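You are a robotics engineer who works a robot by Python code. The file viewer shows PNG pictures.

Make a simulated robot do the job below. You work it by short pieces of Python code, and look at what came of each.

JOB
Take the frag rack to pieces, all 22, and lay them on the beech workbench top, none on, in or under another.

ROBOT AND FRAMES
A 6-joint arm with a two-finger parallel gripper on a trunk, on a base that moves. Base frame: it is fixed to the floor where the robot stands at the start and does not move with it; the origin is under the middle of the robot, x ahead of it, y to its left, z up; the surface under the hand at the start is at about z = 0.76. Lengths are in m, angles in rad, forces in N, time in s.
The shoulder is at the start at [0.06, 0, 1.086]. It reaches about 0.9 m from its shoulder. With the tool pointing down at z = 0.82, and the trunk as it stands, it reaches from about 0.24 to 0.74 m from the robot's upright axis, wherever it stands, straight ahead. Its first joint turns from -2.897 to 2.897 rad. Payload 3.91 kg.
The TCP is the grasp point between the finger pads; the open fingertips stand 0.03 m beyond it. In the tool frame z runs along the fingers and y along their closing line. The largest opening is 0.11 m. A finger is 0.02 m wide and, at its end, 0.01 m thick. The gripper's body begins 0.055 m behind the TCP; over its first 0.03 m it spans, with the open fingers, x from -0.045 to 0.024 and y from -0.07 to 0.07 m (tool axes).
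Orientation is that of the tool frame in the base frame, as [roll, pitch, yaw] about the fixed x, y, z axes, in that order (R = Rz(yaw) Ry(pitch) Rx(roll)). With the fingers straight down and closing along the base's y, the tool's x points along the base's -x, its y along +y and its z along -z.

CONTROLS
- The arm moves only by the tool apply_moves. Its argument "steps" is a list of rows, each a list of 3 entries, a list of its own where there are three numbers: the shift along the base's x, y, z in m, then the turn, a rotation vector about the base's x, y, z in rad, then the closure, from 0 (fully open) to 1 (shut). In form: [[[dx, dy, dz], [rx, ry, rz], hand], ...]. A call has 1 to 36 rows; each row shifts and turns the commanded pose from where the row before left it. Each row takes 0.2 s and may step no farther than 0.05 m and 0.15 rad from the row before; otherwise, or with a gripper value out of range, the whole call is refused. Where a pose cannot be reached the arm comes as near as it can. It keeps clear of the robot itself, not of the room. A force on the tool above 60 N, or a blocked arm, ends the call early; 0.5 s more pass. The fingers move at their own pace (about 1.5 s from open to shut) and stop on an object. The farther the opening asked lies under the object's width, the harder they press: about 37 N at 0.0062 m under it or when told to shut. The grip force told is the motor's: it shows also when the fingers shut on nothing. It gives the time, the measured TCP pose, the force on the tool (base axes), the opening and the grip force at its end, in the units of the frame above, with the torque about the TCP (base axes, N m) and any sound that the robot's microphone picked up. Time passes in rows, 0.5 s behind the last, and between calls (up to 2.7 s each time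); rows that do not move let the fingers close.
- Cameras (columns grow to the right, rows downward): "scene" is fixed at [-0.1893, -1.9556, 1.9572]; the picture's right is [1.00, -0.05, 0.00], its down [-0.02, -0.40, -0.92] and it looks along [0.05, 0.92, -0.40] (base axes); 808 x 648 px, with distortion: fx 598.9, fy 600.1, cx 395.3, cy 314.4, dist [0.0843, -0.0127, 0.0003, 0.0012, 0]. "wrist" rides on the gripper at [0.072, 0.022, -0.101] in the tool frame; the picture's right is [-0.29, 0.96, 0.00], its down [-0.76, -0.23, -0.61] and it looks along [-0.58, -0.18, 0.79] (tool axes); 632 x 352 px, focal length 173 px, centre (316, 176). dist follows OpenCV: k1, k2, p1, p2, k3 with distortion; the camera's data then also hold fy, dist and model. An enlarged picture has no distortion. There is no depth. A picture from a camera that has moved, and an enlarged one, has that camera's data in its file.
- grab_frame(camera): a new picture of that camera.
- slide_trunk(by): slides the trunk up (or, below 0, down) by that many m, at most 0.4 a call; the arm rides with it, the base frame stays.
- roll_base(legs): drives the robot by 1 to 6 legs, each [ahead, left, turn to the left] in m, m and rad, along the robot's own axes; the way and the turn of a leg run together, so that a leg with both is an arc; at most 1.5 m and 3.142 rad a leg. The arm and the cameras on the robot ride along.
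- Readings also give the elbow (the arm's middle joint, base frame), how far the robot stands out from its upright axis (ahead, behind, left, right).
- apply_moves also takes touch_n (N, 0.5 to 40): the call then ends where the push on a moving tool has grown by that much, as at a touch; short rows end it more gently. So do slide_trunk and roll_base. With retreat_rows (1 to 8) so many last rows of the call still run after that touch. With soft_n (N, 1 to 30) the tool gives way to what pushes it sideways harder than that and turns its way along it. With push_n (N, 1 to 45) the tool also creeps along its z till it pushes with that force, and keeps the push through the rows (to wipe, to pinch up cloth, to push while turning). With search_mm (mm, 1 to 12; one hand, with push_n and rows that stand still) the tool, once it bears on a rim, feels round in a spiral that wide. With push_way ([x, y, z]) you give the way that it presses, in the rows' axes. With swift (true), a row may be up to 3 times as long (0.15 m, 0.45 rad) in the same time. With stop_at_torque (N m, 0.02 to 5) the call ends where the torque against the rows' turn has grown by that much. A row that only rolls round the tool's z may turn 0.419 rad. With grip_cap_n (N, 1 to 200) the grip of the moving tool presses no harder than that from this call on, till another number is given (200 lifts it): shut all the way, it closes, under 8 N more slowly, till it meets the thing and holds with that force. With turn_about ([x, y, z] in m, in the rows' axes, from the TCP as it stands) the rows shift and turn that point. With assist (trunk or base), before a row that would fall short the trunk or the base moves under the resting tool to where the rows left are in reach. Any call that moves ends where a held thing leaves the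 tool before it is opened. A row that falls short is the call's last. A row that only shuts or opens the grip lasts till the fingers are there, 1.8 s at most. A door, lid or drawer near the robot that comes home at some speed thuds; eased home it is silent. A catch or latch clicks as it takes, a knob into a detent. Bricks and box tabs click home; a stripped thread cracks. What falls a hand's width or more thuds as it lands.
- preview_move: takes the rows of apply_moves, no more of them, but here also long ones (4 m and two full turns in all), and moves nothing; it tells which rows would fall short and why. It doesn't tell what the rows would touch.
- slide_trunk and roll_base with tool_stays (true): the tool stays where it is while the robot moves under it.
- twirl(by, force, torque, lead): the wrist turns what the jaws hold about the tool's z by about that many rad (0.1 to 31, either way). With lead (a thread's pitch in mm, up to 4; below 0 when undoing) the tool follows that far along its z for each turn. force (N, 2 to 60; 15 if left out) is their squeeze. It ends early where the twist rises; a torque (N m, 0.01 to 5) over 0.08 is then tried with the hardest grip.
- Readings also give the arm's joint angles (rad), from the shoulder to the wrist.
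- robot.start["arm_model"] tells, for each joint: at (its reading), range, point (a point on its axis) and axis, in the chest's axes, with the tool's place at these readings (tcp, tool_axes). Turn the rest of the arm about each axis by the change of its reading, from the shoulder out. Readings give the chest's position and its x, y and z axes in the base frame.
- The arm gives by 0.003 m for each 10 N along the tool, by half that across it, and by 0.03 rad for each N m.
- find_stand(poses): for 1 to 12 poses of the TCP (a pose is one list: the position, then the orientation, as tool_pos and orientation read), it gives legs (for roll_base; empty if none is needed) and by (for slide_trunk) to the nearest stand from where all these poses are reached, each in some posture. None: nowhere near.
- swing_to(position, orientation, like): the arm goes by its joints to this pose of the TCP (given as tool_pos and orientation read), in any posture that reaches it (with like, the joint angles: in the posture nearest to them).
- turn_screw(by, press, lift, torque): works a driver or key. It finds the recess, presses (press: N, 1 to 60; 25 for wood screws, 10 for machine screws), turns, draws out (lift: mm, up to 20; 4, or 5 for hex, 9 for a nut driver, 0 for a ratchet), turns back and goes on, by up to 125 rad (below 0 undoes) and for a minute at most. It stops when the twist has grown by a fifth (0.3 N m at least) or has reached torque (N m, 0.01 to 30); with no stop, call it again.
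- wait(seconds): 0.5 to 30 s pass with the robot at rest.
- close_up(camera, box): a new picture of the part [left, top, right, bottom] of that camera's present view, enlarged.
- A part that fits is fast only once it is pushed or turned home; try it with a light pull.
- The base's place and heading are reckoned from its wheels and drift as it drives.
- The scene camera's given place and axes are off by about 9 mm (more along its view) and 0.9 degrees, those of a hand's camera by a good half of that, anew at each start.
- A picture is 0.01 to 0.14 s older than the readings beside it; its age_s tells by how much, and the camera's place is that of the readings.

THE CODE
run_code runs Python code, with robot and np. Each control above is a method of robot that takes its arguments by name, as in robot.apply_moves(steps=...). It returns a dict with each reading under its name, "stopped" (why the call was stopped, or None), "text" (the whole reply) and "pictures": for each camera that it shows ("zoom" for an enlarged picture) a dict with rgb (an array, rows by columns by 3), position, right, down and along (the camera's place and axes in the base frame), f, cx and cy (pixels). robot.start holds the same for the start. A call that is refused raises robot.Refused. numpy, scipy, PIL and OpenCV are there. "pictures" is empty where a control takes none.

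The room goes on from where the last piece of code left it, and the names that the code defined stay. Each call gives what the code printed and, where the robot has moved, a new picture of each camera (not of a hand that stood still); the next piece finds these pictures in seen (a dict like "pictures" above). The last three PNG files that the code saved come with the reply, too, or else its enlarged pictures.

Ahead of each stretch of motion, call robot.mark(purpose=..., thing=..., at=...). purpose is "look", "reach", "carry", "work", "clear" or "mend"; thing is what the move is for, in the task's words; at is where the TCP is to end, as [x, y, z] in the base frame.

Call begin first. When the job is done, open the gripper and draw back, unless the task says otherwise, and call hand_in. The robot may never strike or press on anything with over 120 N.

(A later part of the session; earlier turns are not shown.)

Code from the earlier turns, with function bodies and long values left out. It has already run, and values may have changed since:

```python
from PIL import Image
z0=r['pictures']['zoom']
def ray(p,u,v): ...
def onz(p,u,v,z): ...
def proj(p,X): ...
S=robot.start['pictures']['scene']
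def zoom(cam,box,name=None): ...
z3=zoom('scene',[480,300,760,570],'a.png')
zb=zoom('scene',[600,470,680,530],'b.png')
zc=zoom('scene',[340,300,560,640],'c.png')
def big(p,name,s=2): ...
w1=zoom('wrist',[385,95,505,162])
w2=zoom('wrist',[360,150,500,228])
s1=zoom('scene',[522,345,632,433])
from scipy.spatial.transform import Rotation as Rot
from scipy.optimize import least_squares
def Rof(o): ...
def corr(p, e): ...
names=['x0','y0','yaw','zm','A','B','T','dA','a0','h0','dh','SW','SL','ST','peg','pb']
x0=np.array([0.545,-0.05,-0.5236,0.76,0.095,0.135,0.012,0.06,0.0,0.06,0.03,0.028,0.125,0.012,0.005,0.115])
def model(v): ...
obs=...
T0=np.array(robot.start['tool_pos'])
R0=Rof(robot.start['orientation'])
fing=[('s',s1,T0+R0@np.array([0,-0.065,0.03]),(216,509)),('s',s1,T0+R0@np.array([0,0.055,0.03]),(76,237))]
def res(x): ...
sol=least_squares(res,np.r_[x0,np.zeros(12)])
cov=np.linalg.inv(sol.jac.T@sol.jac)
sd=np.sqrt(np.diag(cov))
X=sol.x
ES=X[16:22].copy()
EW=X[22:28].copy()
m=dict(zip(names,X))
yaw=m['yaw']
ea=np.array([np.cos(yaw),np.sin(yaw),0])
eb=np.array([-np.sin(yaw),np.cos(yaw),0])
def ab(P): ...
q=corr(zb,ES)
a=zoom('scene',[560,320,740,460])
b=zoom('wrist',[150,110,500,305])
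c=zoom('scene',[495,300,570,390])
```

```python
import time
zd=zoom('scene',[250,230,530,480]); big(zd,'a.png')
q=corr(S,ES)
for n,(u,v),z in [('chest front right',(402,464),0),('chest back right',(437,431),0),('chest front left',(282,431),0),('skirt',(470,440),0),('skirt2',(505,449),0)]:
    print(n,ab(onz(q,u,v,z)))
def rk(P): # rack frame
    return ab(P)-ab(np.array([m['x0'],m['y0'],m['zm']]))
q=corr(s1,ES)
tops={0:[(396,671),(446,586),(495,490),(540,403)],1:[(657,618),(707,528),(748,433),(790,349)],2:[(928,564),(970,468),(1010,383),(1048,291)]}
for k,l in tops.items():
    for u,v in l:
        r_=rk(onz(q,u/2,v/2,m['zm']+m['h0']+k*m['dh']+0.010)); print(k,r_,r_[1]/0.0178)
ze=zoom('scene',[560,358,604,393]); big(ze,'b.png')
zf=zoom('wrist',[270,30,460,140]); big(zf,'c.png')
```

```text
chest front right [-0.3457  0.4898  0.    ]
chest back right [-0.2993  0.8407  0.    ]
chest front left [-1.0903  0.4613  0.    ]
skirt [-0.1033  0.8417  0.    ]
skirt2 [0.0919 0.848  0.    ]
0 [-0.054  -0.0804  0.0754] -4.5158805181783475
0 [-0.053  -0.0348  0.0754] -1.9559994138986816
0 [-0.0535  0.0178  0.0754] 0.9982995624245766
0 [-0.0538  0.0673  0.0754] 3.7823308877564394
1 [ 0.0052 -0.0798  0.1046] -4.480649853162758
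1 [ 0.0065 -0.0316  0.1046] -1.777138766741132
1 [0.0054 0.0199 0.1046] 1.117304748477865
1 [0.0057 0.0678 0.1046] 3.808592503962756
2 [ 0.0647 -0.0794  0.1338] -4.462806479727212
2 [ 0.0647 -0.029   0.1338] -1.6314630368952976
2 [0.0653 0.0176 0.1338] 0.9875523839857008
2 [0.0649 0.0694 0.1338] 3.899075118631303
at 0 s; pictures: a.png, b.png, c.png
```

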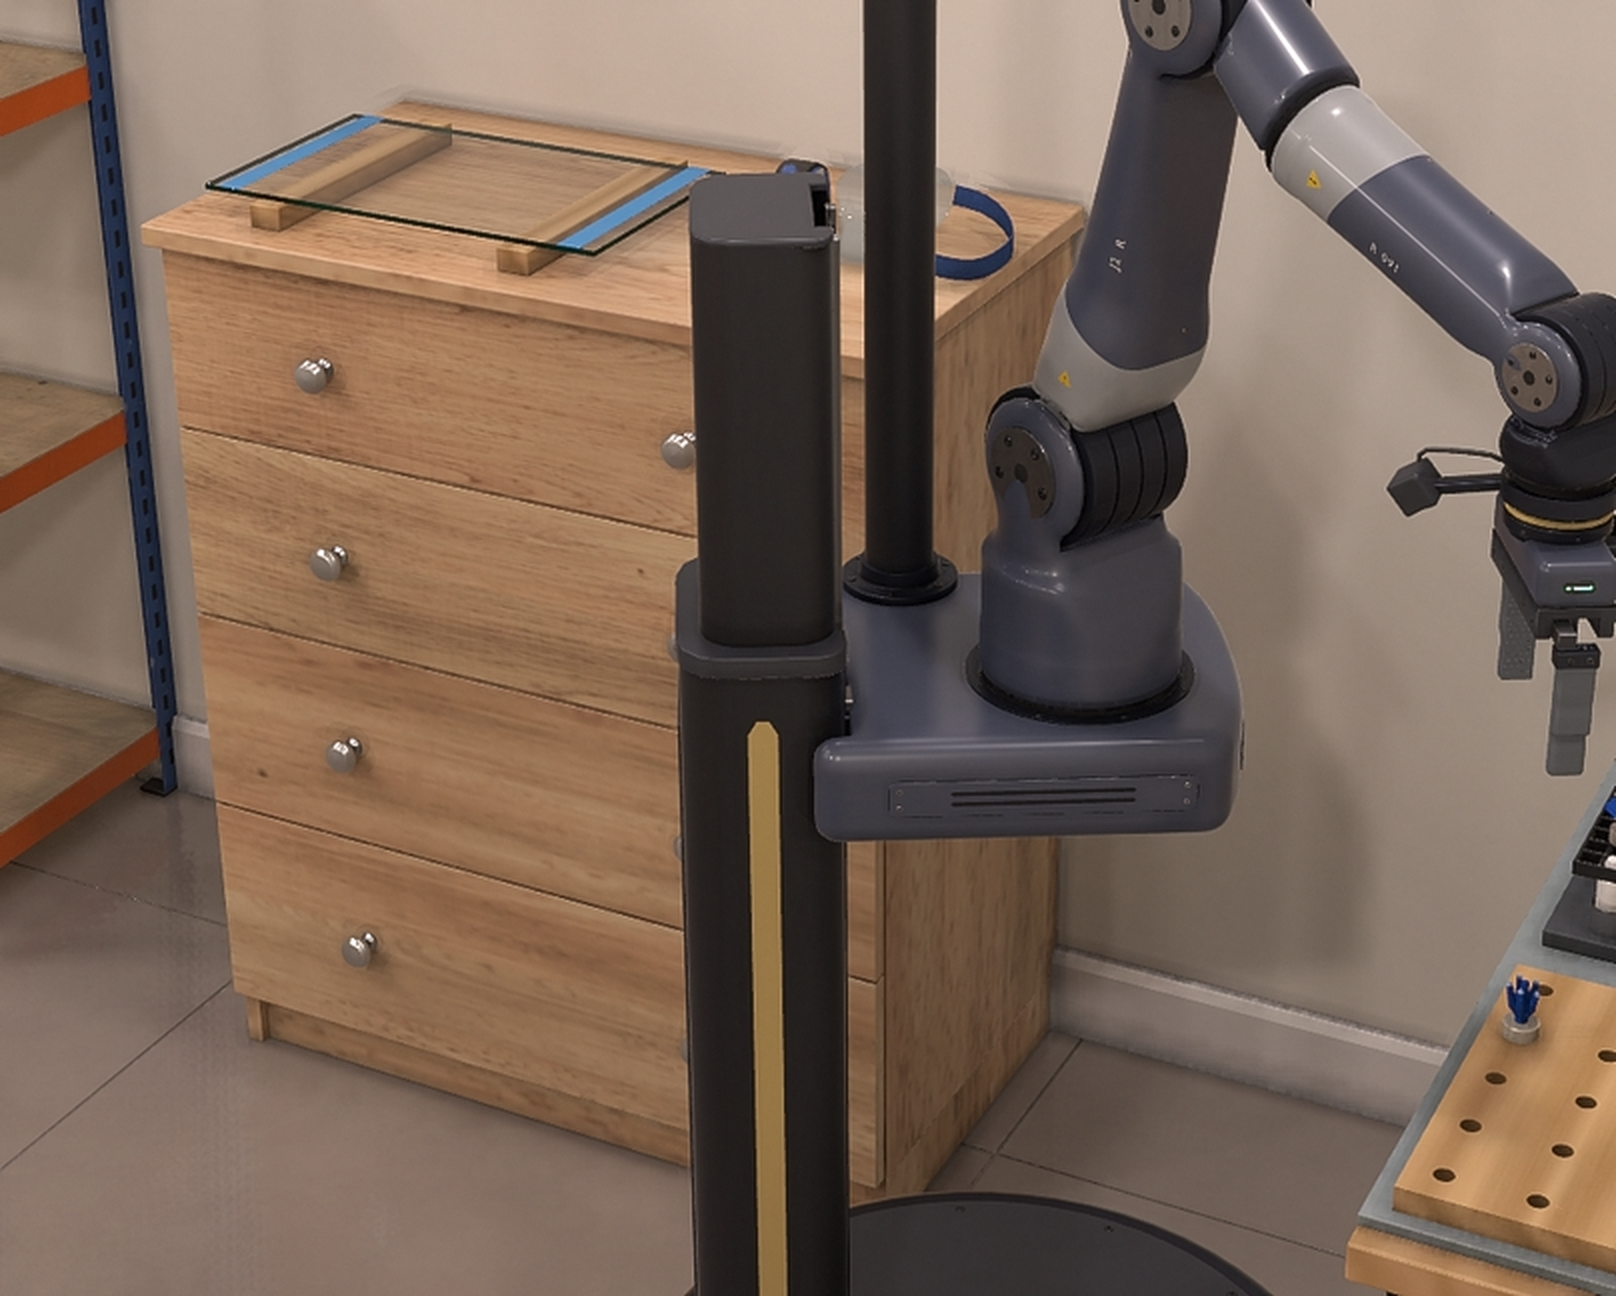

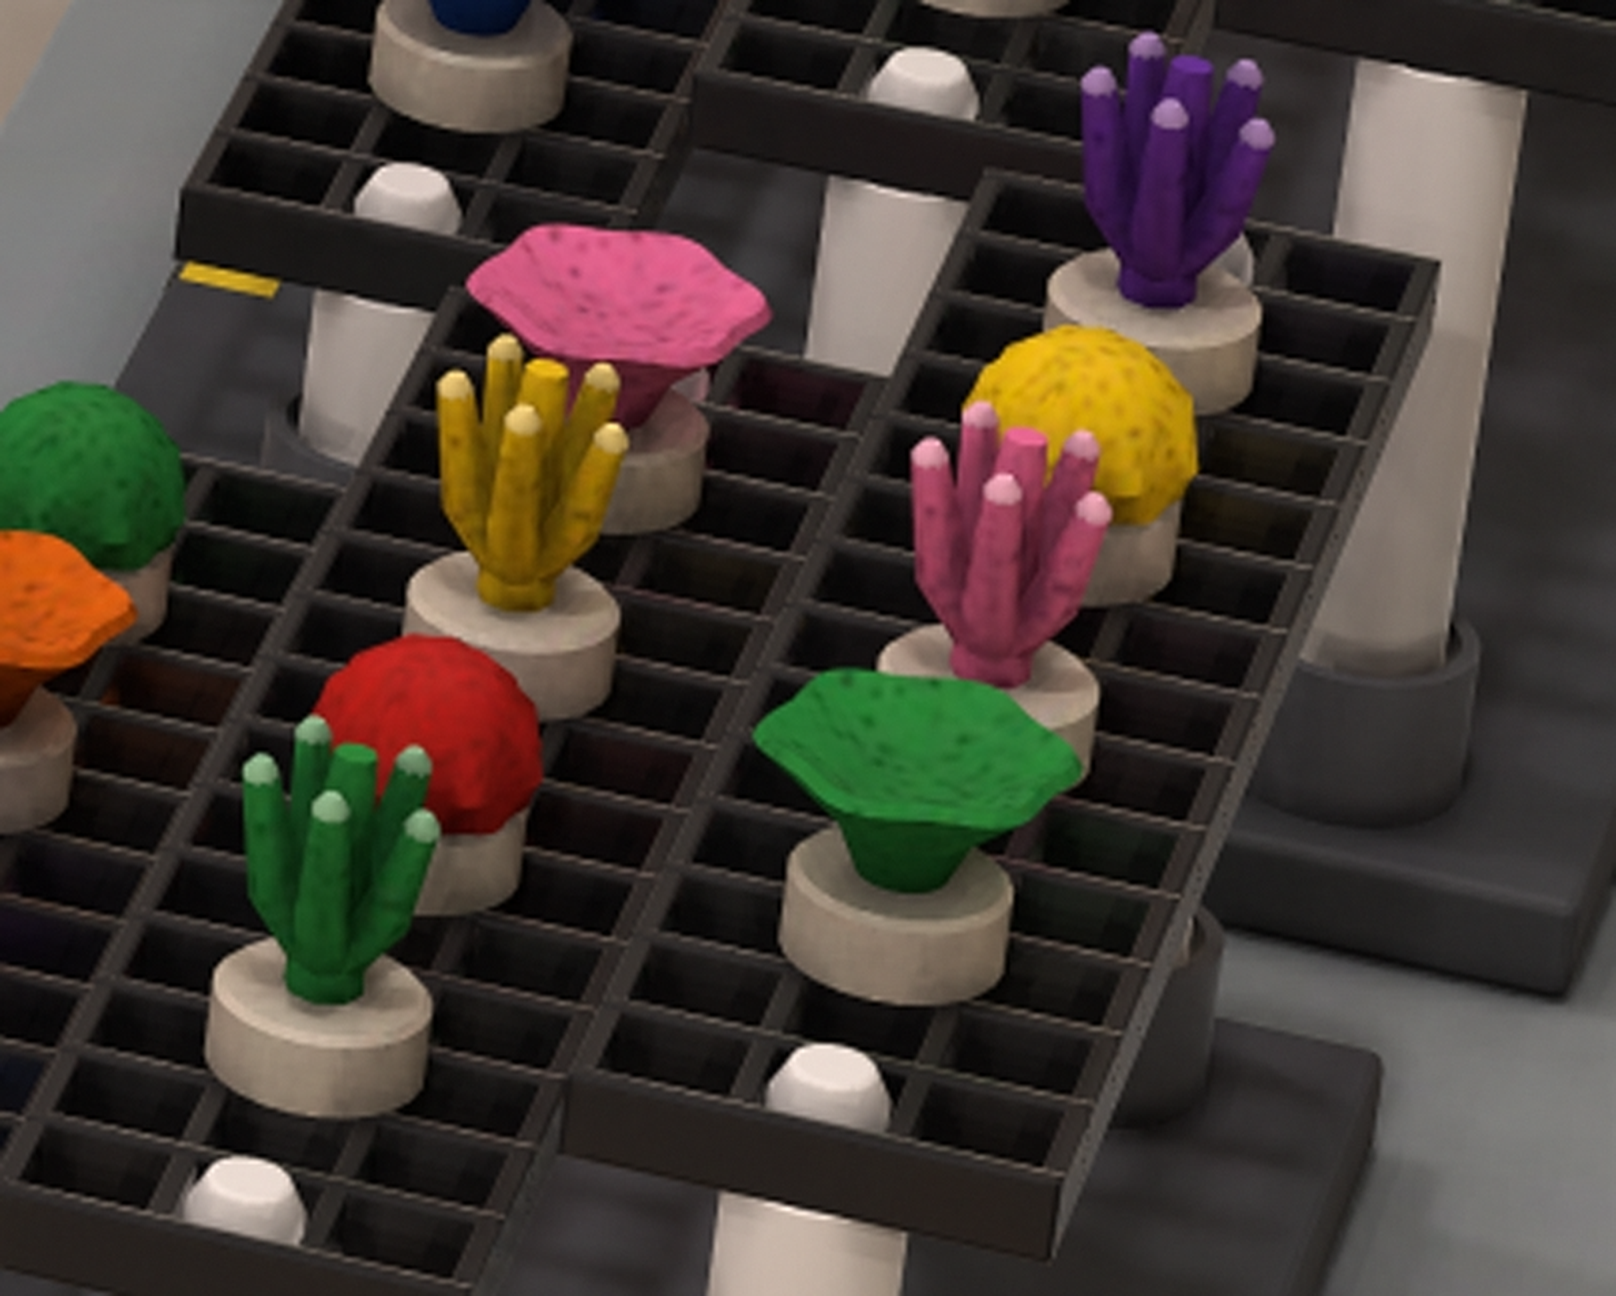

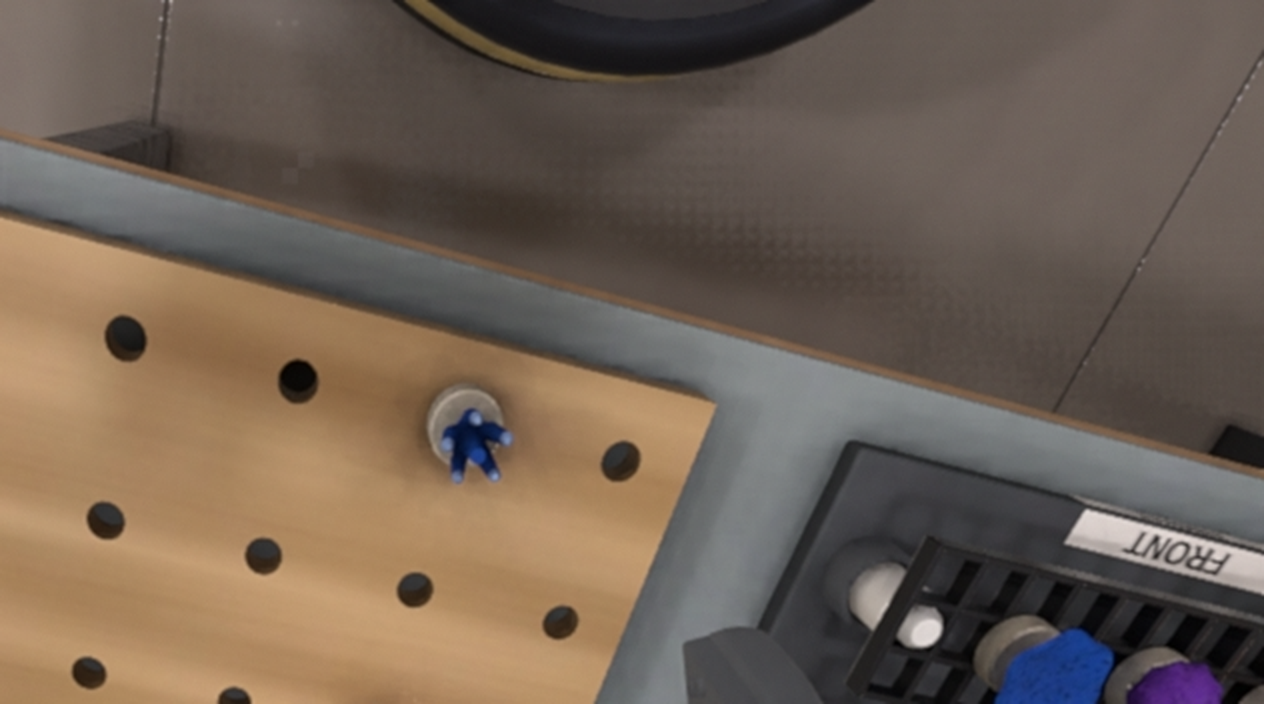

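```python
zg=zoom('scene',[495,300,570,390]); q=corr(zg,ES)
def onplane(p,u,v,P0,n):
    o,d=ray(p,u,v); return o+d*((P0-o)@n)/(d@n)
def tl(u,v,axis,val):
    n=R0[:,axis]; return R0.T@(onplane(q,u/2,v/2,T0+n*val,n)-T0)
print('fingertip near',tl(806,1140,1,-0.065),tl(908,1142,1,-0.065))
print('fingertip far',tl(672,874,1,0.055),tl(768,874,1,0.055))
for xx in (0.02,0.022,0.024):
    print('rail',xx,tl(655,535,0,xx),tl(778,762,0,xx),tl(781,680,0,xx))
print('rail other',tl(994,758,2,-0.055),tl(778,762,2,-0.055),tl(655,535,2,-0.055))
for yy in (-0.068,-0.07):
    print('step',tl(826,1030,1,yy),tl(927,1028,1,yy),'mount',tl(830,846,1,yy),tl(953,846,1,yy),tl(957,795,1,yy))
print('box',tl(1048,652,0,-0.045),tl(1059,505,0,-0.045),tl(1022,447,0,-0.045))
print('cam',[tl(u,v,1,0.025) for u,v in ((365,345),(422,424),(470,260),(512,380))])
print('ring',tl(678,350,1,0),tl(1018,350,1,0))
print('body top',tl(790,560,1,-0.05),tl(1005,560,1,-0.05))
wf=zoom('wrist',[200,100,480,256]); big(wf,'a.png')
zh=zoom('scene',[500,270,580,350]); big(zh,'b.png')
zi=zoom('scene',[555,318,635,382]); big(zi,'c.png')
```

```text
fingertip near [ 0.011  -0.065   0.0295] [-0.0106 -0.065   0.0309]
fingertip far [0.0099 0.055  0.03  ] [-0.0116  0.055   0.0308]
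rail 0.02 [ 0.02    0.0536 -0.0544] [ 0.02   -0.0525 -0.053 ] [ 0.02   -0.0498 -0.0705]
rail 0.022 [ 0.022   0.0463 -0.0579] [ 0.022  -0.0593 -0.0565] [ 0.022  -0.0566 -0.074 ]
rail 0.024 [ 0.024   0.0391 -0.0614] [ 0.024  -0.0661 -0.06  ] [ 0.024  -0.0634 -0.0774]
rail other [-0.0234 -0.0579 -0.055 ] [ 0.0211 -0.0564 -0.055 ] [ 0.0204  0.0522 -0.055 ]
step [ 0.0098 -0.068   0.0018] [-0.0115 -0.068   0.0022] mount [ 0.0123 -0.068  -0.0412] [-0.0133 -0.068  -0.0402] [-0.0132 -0.068  -0.052 ]
step [ 0.0104 -0.07    0.0007] [-0.0108 -0.07    0.0011] mount [ 0.0129 -0.07   -0.0423] [-0.0127 -0.07   -0.0413] [-0.0126 -0.07   -0.0531]
box [-0.045  -0.0202 -0.0599] [-0.045 -0.018 -0.093] [-0.045   0.0097 -0.0935]
cam [array([ 0.0931,  0.025 , -0.1152]), array([ 0.0798,  0.025 , -0.0963]), array([ 0.0719,  0.025 , -0.1341]), array([ 0.0612,  0.025 , -0.1059])]
ring [ 0.033  -0.     -0.1231] [-0.039   0.     -0.1206]
body top [ 0.0203 -0.05   -0.0981] [-0.0244 -0.05   -0.0964]
at 0 s; pictures: a.png, b.png, c.png
```

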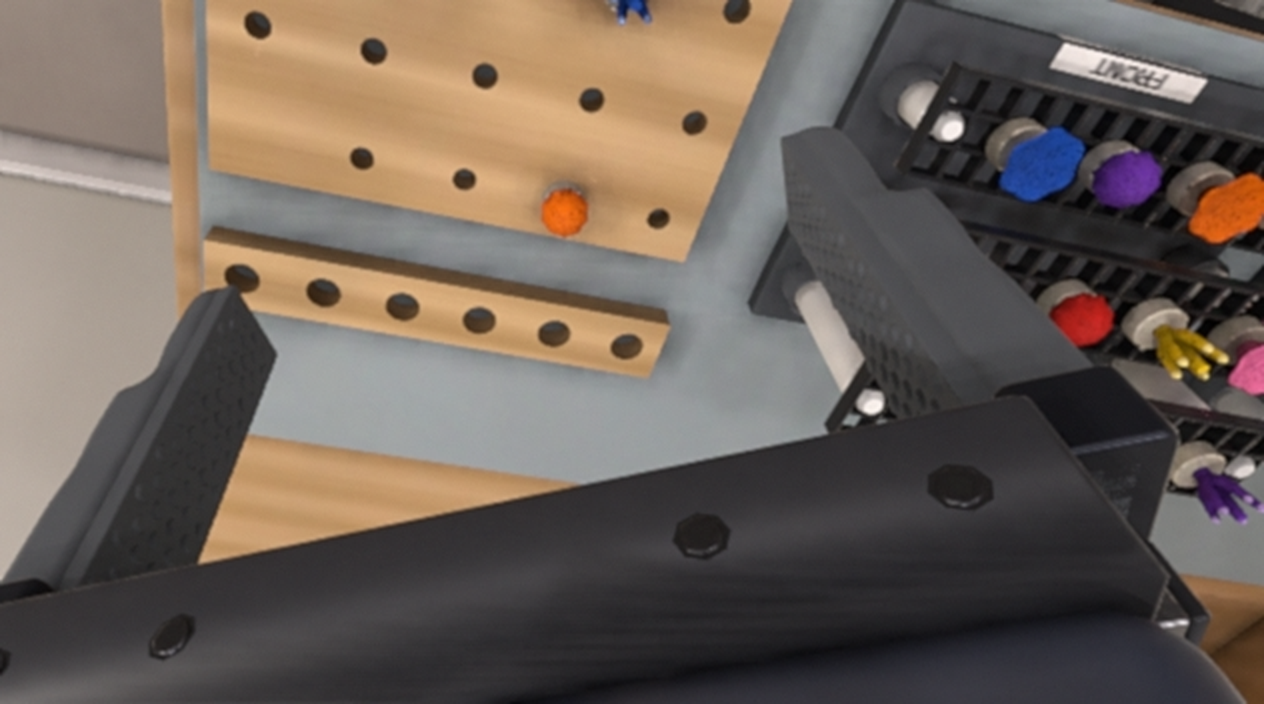

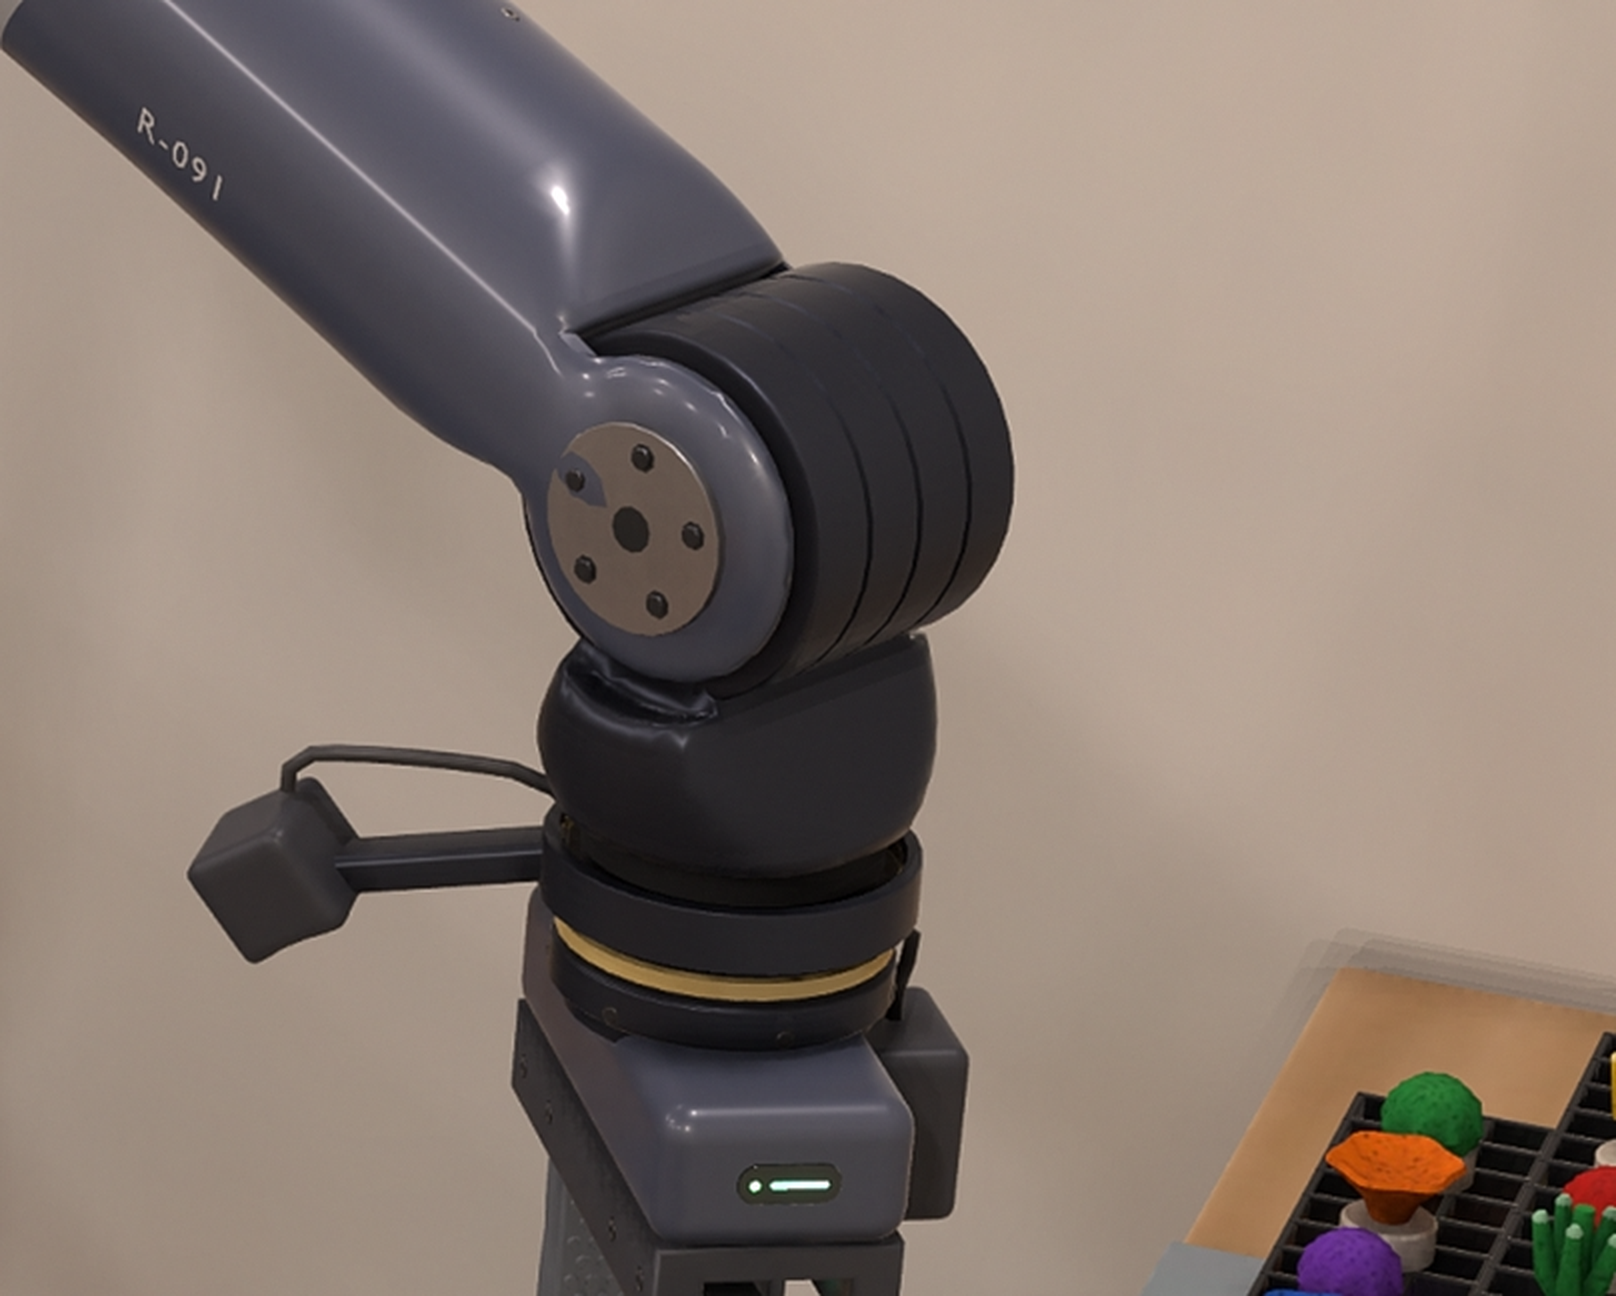

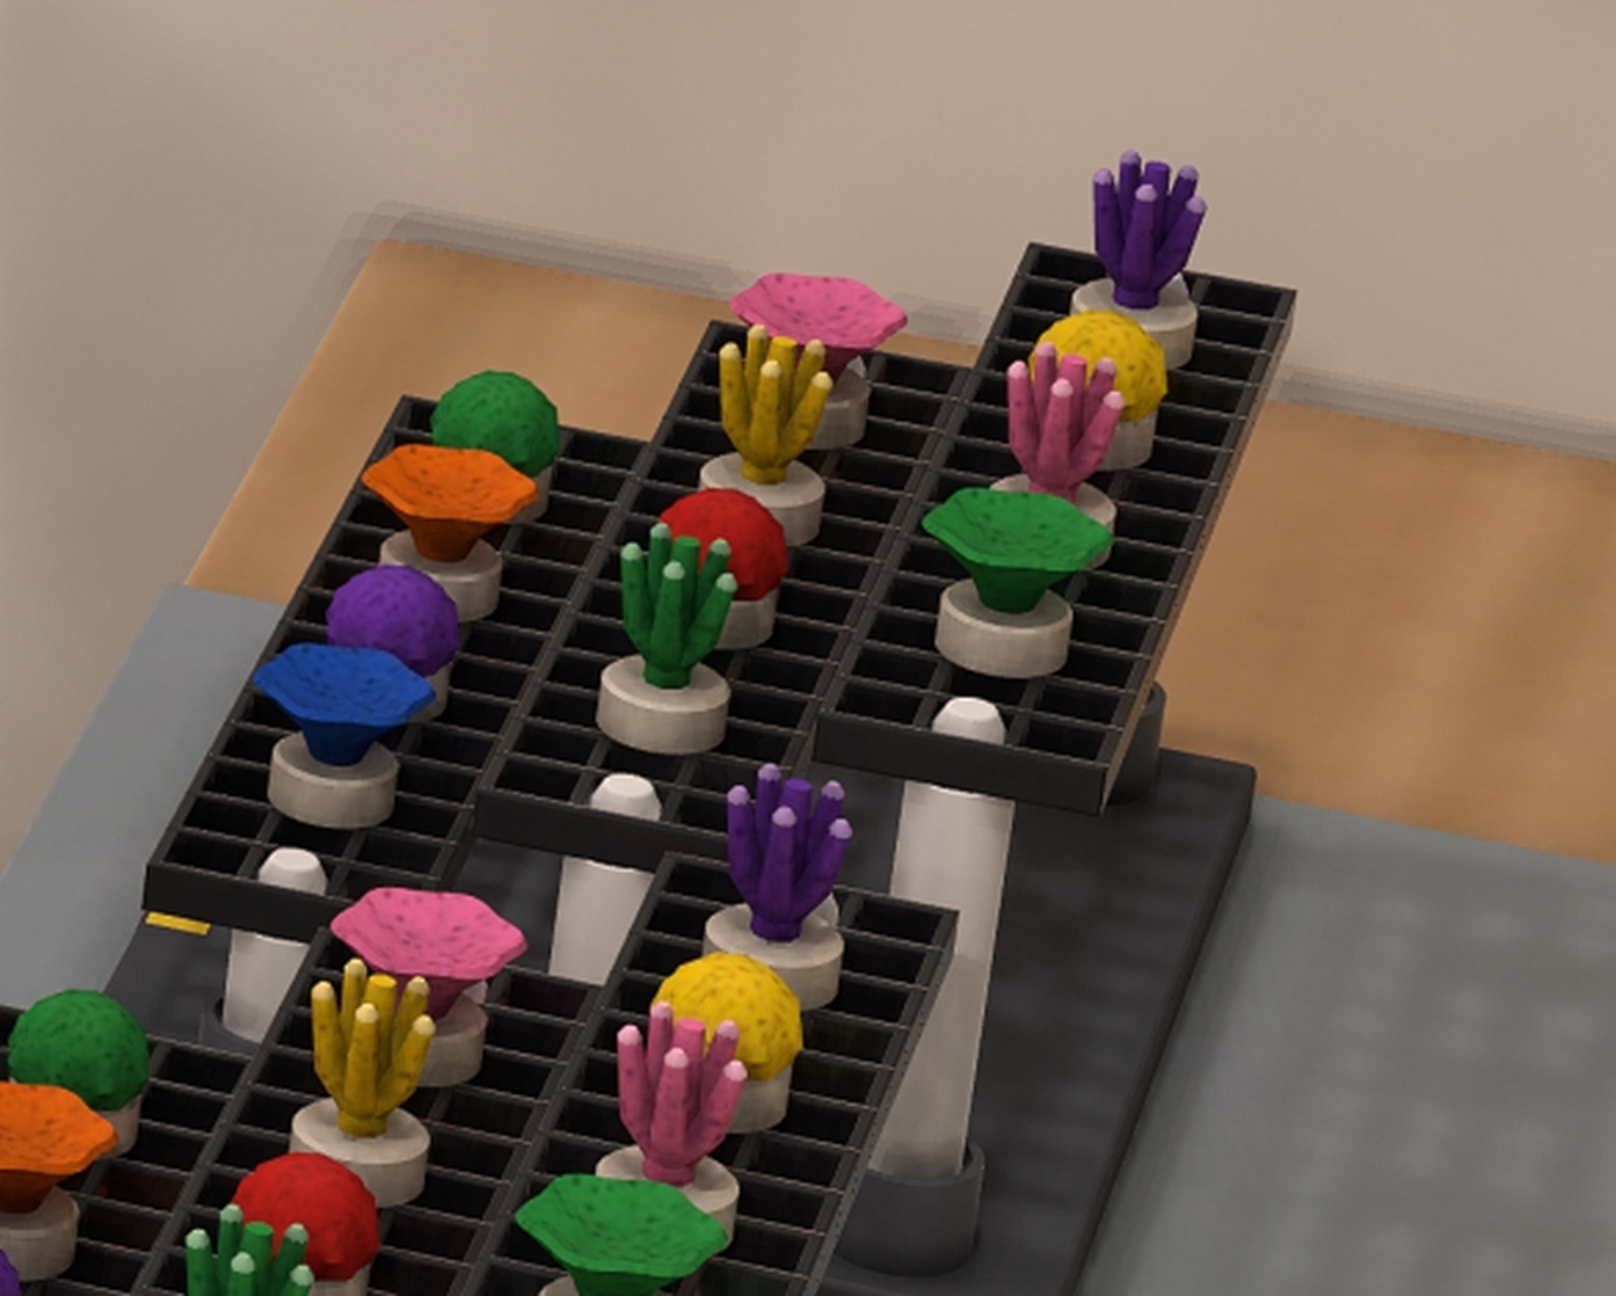

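```python
src=r'''
import numpy as np
from scipy.spatial.transform import Rotation as Rot
from scipy.optimize import least_squares
from scipy.ndimage import gaussian_filter1d
RC=np.array([0.4897,0.1776])
def Rz(t): return Rot.from_euler('z',t).as_matrix()
def RB(th,psi=0.0):
    th=np.radians(th); c,s=np.cos(th),np.sin(th)
    return Rz(np.radians(psi))@np.array([[-c,0,s],[0,1,0],[-s,0,-c]]).T
def boxpts(x,y,z,h):
    g=[np.linspace(a,b,max(2,int(np.ceil((b-a)/h))+1)) for a,b in (x,y,z)]
    P=np.stack(np.meshgrid(*g,indexing='ij'),-1).reshape(-1,3)
    on=np.zeros(len(P),bool)
    for i,(a,b) in enumerate((x,y,z)): on|=np.isclose(P[:,i],a)|np.isclose(P[:,i],b)
    return P[on]
def cylpts(r,z0,z1,h):
    t=np.linspace(0,2*np.pi,max(8,int(2*np.pi*r/h)),endpoint=False); zz=np.linspace(z0,z1,max(2,int(abs(z1-z0)/h)+1))
    return np.array([[r*np.cos(a),r*np.sin(a),z] for a in t for z in zz])
_u=Rot.random(300,random_state=0).apply([0,0,1.])
BODY=np.vstack([boxpts((-.023,.023),(-.056,.056),(-.10,-.055),.008),boxpts((-.045,-.02),(-.021,.021),(-.095,-.058),.008),cylpts(.038,-.17,-.10,.012),_u*0.058+[0,0,-.205]])
CAM=np.vstack([_u[:120]*0.021+[.078,.024,-.114],boxpts((.03,.07),(.005,.025),(-.125,-.11),.01)])
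def fingers(w):
    h=w/2; L=[]
    for s in (1,-1):
        for x,t,z in (((-.01,.01),.010,(.002,.03)),((-.011,.011),.015,(-.04,.002)),((-.013,.013),.016,(-.055,-.04))):
            p=boxpts(x,(h,h+t),z,.005); p[:,1]*=s; L.append(p)
    return np.vstack(L)
def sdf(o,P):
    if o[0]=='b':
        lo,hi=np.array(o[1]),np.array(o[2]); q=np.abs(P-(lo+hi)/2)-(hi-lo)/2
    else:
        (a,b),r,z0,z1=o[1:]; q=np.c_[np.hypot(P[:,0]-a,P[:,1]-b)-r,np.abs(P[:,2]-(z0+z1)/2)-(z1-z0)/2]
    return np.linalg.norm(np.maximum(q,0),axis=1)+np.minimum(q.max(1),0)
def clearance(path,env,held=None,skip=(),show=0.015):
    # path: list of (tcp,R,width)
    best={}; fc={}
    for i,(p,R,w) in enumerate(path):
        k=round(w,3)
        if k not in fc: fc[k]=fingers(k)
        parts={'fing':fc[k],'body':BODY,'cam':CAM}
        if held is not None: parts['held']=held
        for pn,pts in parts.items():
            P=pts@R.T+p; c=P.mean(0); rad=np.linalg.norm(P-c,axis=1).max()
            for n,o in env.items():
                if any(n.startswith(s) for s in skip): continue
                if sdf(o,c[None])[0]>rad+show: continue
                d=sdf(o,P).min()
                if d<best.get((pn,n),(show,))[0]: best[(pn,n)]=(d,i)
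    return ', '.join(f'{a}/{b} {1000*d:.0f}@{i}' for (a,b),(d,i) in sorted(best.items(),key=lambda t:t[1][0]))
def make_path(wps,g=(0,0,0),vmax=0.042,wmax=0.135,v0=0.008,v1=0.004,acc=0.012):
    # wps: rows (a,b,z,theta,psi,width,blend radius); the point g of the tool follows them. Corners are rounded.
    Wp=np.array([w[:6] for w in wps],float); rad=[w[6] if len(w)>6 else 0.03 for w in wps]; g=np.array(g,float)
    sc=np.array([1,1,1,np.radians(1)*.3,np.radians(1)*.3,0])
    D=lambda a,b: np.linalg.norm((a-b)*sc)+1e-9
    pts=[Wp[0]]
    def line(a,b):
        for t in np.linspace(0,1,max(2,int(D(a,b)/0.001)+1))[1:]: pts.append(a+(b-a)*t)
    for i in range(1,len(Wp)-1):
        l0,l1=D(Wp[i-1],Wp[i]),D(Wp[i],Wp[i+1])
        r0=min(rad[i],D(pts[-1],Wp[i])); r1=min(max(rad[i],0)*2.0,l1*0.5)
        A=Wp[i]+(Wp[i-1]-Wp[i])*r0/l0; B=Wp[i]+(Wp[i+1]-Wp[i])*r1/l1
        line(pts[-1],A)
        for t in np.linspace(0,1,max(3,int((r0+r1)/0.001)))[1:]: pts.append((1-t)**2*A+2*t*(1-t)*Wp[i]+t*t*B)
    line(pts[-1],Wp[-1]); pts=np.array(pts)
    Rs=np.array([RB(t,p) for t,p in pts[:,3:5]]); T=pts[:,:3]-Rs@g
    dl=np.linalg.norm(np.diff(T,axis=0),axis=1); dr=(Rot.from_matrix(Rs[1:])*Rot.from_matrix(Rs[:-1]).inv()).magnitude()
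    ds=np.maximum(dl,dr*vmax/wmax)+1e-9; n=len(ds)
    v=np.full(n,vmax)
    G=np.diff(pts[:,:3],axis=0)/ds[:,None]
    if n>6:
        k=np.linalg.norm(np.gradient(gaussian_filter1d(G,2,axis=0,mode='nearest'),axis=0),axis=1)/np.maximum(ds,5e-4)
        v=np.minimum(v,np.maximum(np.sqrt(acc/(k+1e-6)),0.008))
    v[0]=min(v[0],v0); v[-1]=min(v[-1],v1)
    for i in range(1,n): v[i]=min(v[i],np.sqrt(v[i-1]**2+2*acc*ds[i]))
    for i in range(n-2,-1,-1): v[i]=min(v[i],np.sqrt(v[i+1]**2+2*0.4*acc*ds[i]))
    t=np.r_[0,np.cumsum(ds/v)]; N=int(np.ceil(t[-1])); tt=np.linspace(0,t[-1],N+1)
    def at(tt):
        Q=np.array([np.interp(tt,t,pts[:,j]) for j in range(6)]).T
        return [(q[:3]-RB(q[3],q[4])@g,RB(q[3],q[4]),q[5]) for q in Q]
    return at(tt),at(np.linspace(0,t[-1],3*N+1))
'''
open('lib.py','w').write(src); exec(src)
AM=robot.start['arm_model']; J=[0,1,3,4,5,6]
def fk(q):
    Rr=np.eye(3); t=np.zeros(3); el=None
    for n,j in enumerate(J):
        ax=np.array(AM['axis'][j]); p=np.array(AM['point'][j])
        if j==3: el=Rr@p+t
        Rj=Rot.from_rotvec(ax/np.linalg.norm(ax)*(q[n]-AM['at'][j])).as_matrix()
        t=t+Rr@(p-Rj@p); Rr=Rr@Rj
    return Rr@np.array(AM['tcp'])+t, Rr@np.array(AM['tool_axes']).T, el
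QL=np.array([AM['range'][j] for j in J])
def ik(p,R,stand,q0=None,zc=1.086):
    # p,R in bench axes; stand (a,b); heading 0
    Z=Rz(yaw); pc=Z@(np.array(p)-np.array([stand[0],stand[1],zc])); Rc=Z@R
    if q0 is None: q0=np.array([-np.arctan2(pc[1],pc[0]-.06),.8,1.2,0,1.0,0])
    def f(q):
        a,b,_=fk(q); return np.r_[a-pc,0.3*Rot.from_matrix(b@Rc.T).as_rotvec()]
    s=least_squares(f,np.clip(q0,QL[:,0]+1e-3,QL[:,1]-1e-3),bounds=(QL[:,0],QL[:,1])); return s.x,np.linalg.norm(s.fun)
gt=np.array([0,0,0.03])
def test(n,tip,th,st,psi=0):
    R=RB(th,psi); q,e=ik(np.array(tip)-R@gt,R,st); print(n,np.round(q,2),round(e,4))
st1=(0.15,0.0); st2=(0.17,0.34)
for a_,b_,z_ in ((0.554,0.103,0.903),(0.554,0.252,0.903),(0.434,0.103,0.843),(0.434,0.252,0.843)): test('pick',(a_,b_,z_),30,st1)
for a_,b_ in ((0.945,-0.255),(0.945,-0.08),(0.815,-0.255),(0.815,-0.08)): test('lay',(a_,b_,0.772),-40,st1)
for a_ in (0.434,0.554): test('shelf',(a_,0.178,0.85),0,st2,-90)
test('shelfR2',(0.5,0.785,0.765),0,st2); test('shelfR2',(0.745,0.785,0.765),0,st2); test('shelfR2',(0.72,0.785,0.765),-20,st2)
for a_,b_ in ((0.79,0.725),(0.42,0.66),(0.74,0.66)): test('postlay',(a_,b_,0.772),-40,st2)
for a_,b_ in ((0.434,0.071),(0.434,0.284),(0.554,0.284)): test('postpick',(a_,b_,0.82),50,st2)
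test('plate',(0.494,0.071,0.785),0,st2); test('plate',(0.88,-0.005,0.777),0,st2);test('plate',(0.88,-0.005,0.777),-25,st2)
def tri(obs):
    A=np.zeros((3,3)); b=np.zeros(3)
    for p,u,v in obs:
        o,d=ray(p,u,v); M=np.eye(3)-np.outer(d,d); A+=M; b+=M@o
    return np.linalg.solve(A,b)
print('board top',ab(tri([(corr(s1,ES),783/2,1220/2),(corr(wf,EW),686/2,262/2)])))
print('strip top',ab(tri([(corr(s1,ES),996/2,1254/2),(corr(wf,EW),669/2,324/2)])))
print('orange',ab(tri([(corr(z0,ES),321,403),(corr(wf,EW),565/2,212/2)])))
print('blue',ab(tri([(corr(s1,ES),106/2,1094/2),(corr(zf,EW),478/2,456/2)])))
q=corr(zi,ES)
for n,(u,v),z in (('s2fl',(1031,243),.895),('s2bl',(1297,291),.895),('s2br',(1107,768),.895),('s0fl',(404,395),.8368),('s0fr',(147,865),.8368),('bench corner',(380,241),.763)): print(n,ab(onz(q,u/2,v/2,z)))
```

```text
pick [0.36 0.83 1.48 0.08 1.35 0.12] 0.0
pick [0.08 0.91 1.3  0.22 1.41 0.35] 0.0
pick [0.31 0.8  1.9  0.13 0.97 0.11] 0.0
pick [-0.05  0.87  1.7   0.31  1.05  0.34] 0.0
lay [ 0.97  1.56  0.43  0.55  0.56 -0.83] 0.0
lay [ 0.7   1.4   0.83  0.48  0.26 -0.6 ] 0.0
lay [ 1.07  1.27  1.13  1.26  0.36 -1.68] 0.0
lay [ 0.75  1.18  1.41 -0.85 -0.2   0.66] 0.0
shelf [ 1.25  0.59  2.14 -0.    0.41  0.84] 0.0
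shelf [ 1.04  0.72  1.82 -0.    0.6   1.05] 0.0
shelfR2 [-0.46  1.1   1.36  0.    0.69  0.98] 0.0
shelfR2 [-0.15  1.5   0.41  0.    1.23  0.67] 0.0
shelfR2 [-0.26  1.29  0.94 -0.38  0.7   1.05] 0.0
postlay [-0.19  1.28  1.11 -1.19  0.46  1.73] 0.0
postlay [-0.89  1.06  2.01 -1.62  0.69  3.  ] 0.0045
postlay [-0.15  1.17  1.44 -1.68  0.41  2.24] 0.0
postpick [ 1.17  1.15  1.36 -0.49  1.41 -0.37] 0.0
postpick [ 0.73  1.05  1.7  -0.17  1.26 -0.09] 0.0
postpick [ 0.68  1.19  1.25 -0.13  1.56 -0.11] 0.0
plate [ 1.35  0.92  1.73 -0.    0.49 -0.83] 0.0
plate [ 1.04  1.66  0.03  0.    1.36 -0.52] 0.0516
plate [ 1.11  1.55  0.34  0.3   0.91 -0.74] 0.0
board top [ 0.5551 -0.005   0.7876]
strip top [0.6007 0.0006 0.7879]
orange [ 0.5309 -0.0856  0.8053]
blue [ 0.4169 -0.0851  0.8292]
s2fl [0.5432 0.5957 0.895 ]
s2bl [0.5949 0.5947 0.895 ]
s2br [0.5947 0.3636 0.895 ]
s0fl [0.4241 0.5951 0.8368]
s0fr [0.4236 0.3621 0.8368]
bench corner [0.3766 0.8338 0.763 ]
at 0 s; pictures: none, as the robot has not moved
```

```python
def test2(tip,th,st,zc,psi=0):
    R=RB(th,psi); q,e=ik(np.array(tip)-R@gt,R,st,zc=zc); return q,e
for st in ((0.15,0.0),(0.14,0.03),(0.16,0.06)):
  for zc in (1.086,0.95,0.87):
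    out=[]
    for a_,b_ in ((0.945,-0.255),(0.945,-0.09),(0.88,-0.08),(0.815,-0.255),(0.815,-0.09)):
        q,e=test2((a_,b_,0.772),-38,st,zc); out.append(f'[e{q[2]:.2f} r{q[3]:.2f} p{q[4]:.2f} {e:.3f}]')
    q,e=test2((0.554,0.252,0.94),32,st,zc); out.append(f'pick p{q[4]:.2f}')
    print(st,zc,*out)
q=corr(zd,ES)
for z in (0.84,0.85,0.86): print(onz(q,1228/2,828/2,z),onz(q,825/2,838/2,z))
for z in (0.91,0.92): print('top',onz(q,1236/2,735/2,z),onz(q,1243/2,690/2,z),onz(q,1215/2,610/2,z),onz(q,1180/2,578/2,z),'J1',onz(q,1082/2,680/2,z))
```

```text
(0.15, 0.0) 1.086 [e0.39 r0.48 p0.62 0.000] [e0.79 r0.39 p0.32 0.000] [e1.13 r0.92 p0.16 0.000] [e1.11 r1.11 p0.37 0.000] [e1.39 r1.98 p0.17 0.000] pick p1.52
(0.15, 0.0) 0.95 [e0.50 r0.40 p0.75 0.000] [e0.87 r0.26 p0.49 0.000] [e1.20 r0.40 p0.33 0.000] [e1.18 r0.74 p0.49 0.000] [e1.45 r0.73 p0.23 0.000] pick p1.83
(0.15, 0.0) 0.87 [e0.45 r0.35 p0.88 0.000] [e0.83 r0.20 p0.64 0.000] [e1.17 r0.27 p0.48 0.000] [e1.15 r0.58 p0.62 0.000] [e1.42 r0.42 p0.38 0.000] pick p2.01
(0.14, 0.03) 1.086 [e0.08 r0.41 p0.78 0.000] [e0.68 r0.40 p0.39 0.000] [e1.05 r0.81 p0.21 0.000] [e0.99 r0.96 p0.42 0.000] [e1.32 r1.64 p0.19 0.000] pick p1.53
(0.14, 0.03) 0.95 [e0.27 r0.38 p0.87 0.000] [e0.77 r0.29 p0.55 0.000] [e1.12 r0.43 p0.38 0.000] [e1.06 r0.69 p0.56 0.000] [e1.38 r0.71 p0.28 0.000] pick p1.84
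(0.14, 0.03) 0.87 [e0.20 r0.34 p1.01 0.000] [e0.73 r0.23 p0.69 0.000] [e1.09 r0.31 p0.53 0.000] [e1.03 r0.56 p0.68 0.000] [e1.35 r0.46 p0.43 0.000] pick p2.01
(0.16, 0.06) 1.086 [e0.14 r0.46 p0.77 0.000] [e0.75 r0.52 p0.37 0.000] [e1.10 r1.00 p0.23 0.000] [e0.99 r0.97 p0.46 0.000] [e1.35 r1.68 p0.23 0.000] pick p1.48
(0.16, 0.06) 0.95 [e0.31 r0.42 p0.87 0.000] [e0.84 r0.36 p0.53 0.000] [e1.17 r0.54 p0.38 0.000] [e1.06 r0.72 p0.59 0.000] [e1.42 r0.84 p0.31 0.000] pick p1.80
(0.16, 0.06) 0.87 [e0.24 r0.38 p1.01 0.000] [e0.80 r0.29 p0.67 0.000] [e1.14 r0.39 p0.52 0.000] [e1.03 r0.60 p0.72 0.000] [e1.39 r0.55 p0.45 0.000] pick p2.01
[ 0.1581 -0.0953  0.84  ] [-0.1207 -0.0891  0.84  ]
[ 0.155  -0.1122  0.85  ] [-0.1213 -0.1059  0.85  ]
[ 0.1519 -0.129   0.86  ] [-0.1219 -0.1228  0.86  ]
top [ 0.162 -0.09   0.91 ] [ 0.1777 -0.0255  0.91  ] [0.178  0.1009 0.91  ] [0.1602 0.1566 0.91  ] J1 [ 0.0667 -0.0022  0.91  ]
top [ 0.1587 -0.108   0.92  ] [ 0.1742 -0.0441  0.92  ] [0.1745 0.081  0.92  ] [0.1569 0.1362 0.92  ] J1 [ 0.0642 -0.021   0.92  ]
at 0 s; pictures: none, as the robot has not moved
```

```python
Z0=Rz(yaw)
VIEWS={}
def keep(name,r=None):
    p=robot.grab_frame(camera='wrist'); VIEWS[name]=p['pictures']['wrist']; return p
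first=Z0@np.array([0.554,0.103,0.93])
robot.mark(purpose='reach',thing='green plate frag on the top shelf',at=[float(v) for v in first])
r=robot.roll_base(legs=[[0.1304,-0.0748,0.0]]); print(r['text'])
r=robot.slide_trunk(by=-0.10); print(r['text'])
LAST=r
```

```text
t: 1.7
tool_pos: [0.4295, -0.4055, 1.0741]
orientation: [-3.14, 0.0, -3.136]
ft_force: [0.6, 0.1, 0.1]
ft_torque: [-0.01, 0.0, 0.03]
grip_width: 0.1102
finger_force: 0.1
joint angles: [0.944, 0.379, 0.0, 1.58, 0.0, 1.183, -0.944]
elbow: [0.2506, -0.16, 1.4372]
trunk travel left (down, up): [-0.526, 0.064]
robot x, y, heading: [0.1273, -0.0789, -0.001]
stands out: [0.353, 0.296, 0.296, 0.4]
chest position: [0.1299, -0.0772, 1.0847]
chest axes: [[1.0, 0.0047, -0.0003], [-0.0047, 1.0, 0.0003], [0.0003, -0.0003, 1.0]]
t: 3.5
tool_pos: [0.4289, -0.4057, 0.9746]
orientation: [-3.14, 0.0, -3.136]
ft_force: [0.4, -0.9, 0.1]
ft_torque: [0.0, 0.01, 0.0]
grip_width: 0.1102
finger_force: 0.0
joint angles: [0.944, 0.38, 0.0, 1.578, 0.0, 1.183, -0.944]
elbow: [0.2533, -0.1623, 1.3375]
trunk travel left (down, up): [-0.426, 0.164]
robot x, y, heading: [0.1273, -0.0789, -0.001]
stands out: [0.353, 0.296, 0.296, 0.4]
chest position: [0.131, -0.0772, 0.9869]
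chest axes: [[1.0, 0.0047, -0.0002], [-0.0047, 1.0, 0.0003], [0.0002, -0.0003, 1.0]]
at 3 s; pictures: scene, wrist
```

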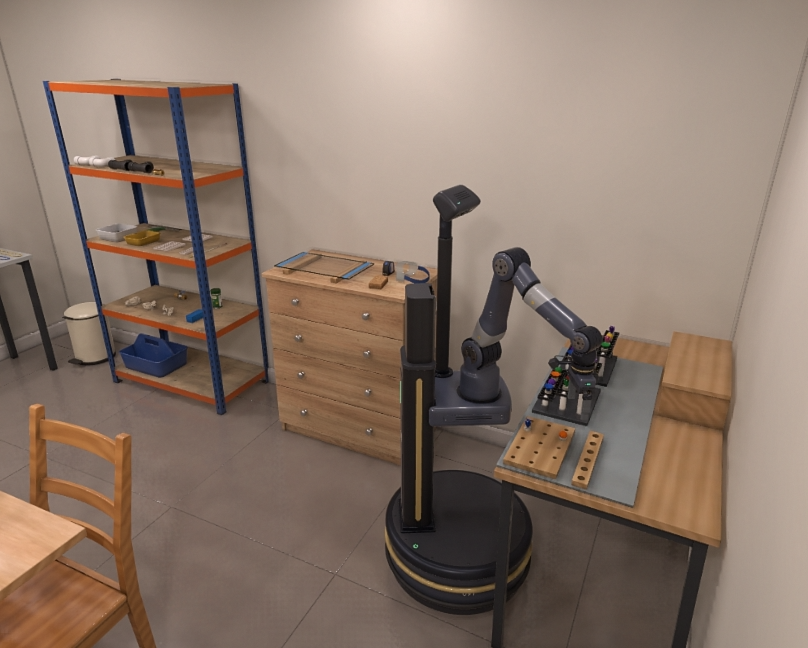

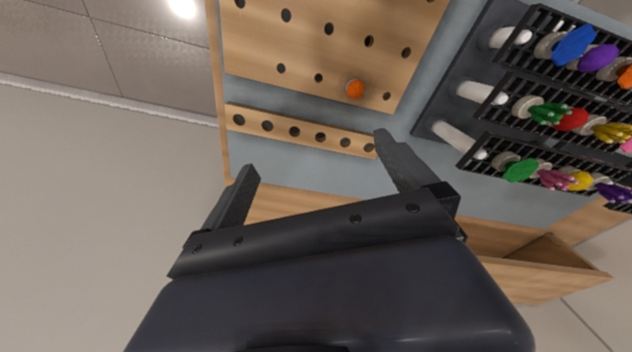

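```python
v1a=zoom('wrist',[400,0,632,130]); big(v1a,'a.png')
v1b=zoom('wrist',[400,100,632,230]); big(v1b,'b.png')
v1c=zoom('wrist',[215,110,425,228]); big(v1c,'c.png')
rd1=robot.grab_frame(camera='wrist'); print(rd1['text']); print(rd1.keys())
print({k:v for k,v in v1a.items() if k!='rgb'})
```

```text
taken
dict_keys(['stopped', 'text', 'taken', 'pictures'])
{'position': array([ 0.3584, -0.3847,  1.0744]), 'right': array([0.2854, 0.9584, 0.0013]), 'down': array([ 0.761 , -0.2274,  0.6076]), 'along': array([ 0.5826, -0.1723, -0.7943]), 'f': 468.0, 'cx': -223.6, 'cy': 476.6, 'age_s': 0.087}
at 3 s; pictures: a.png, b.png, c.png
```

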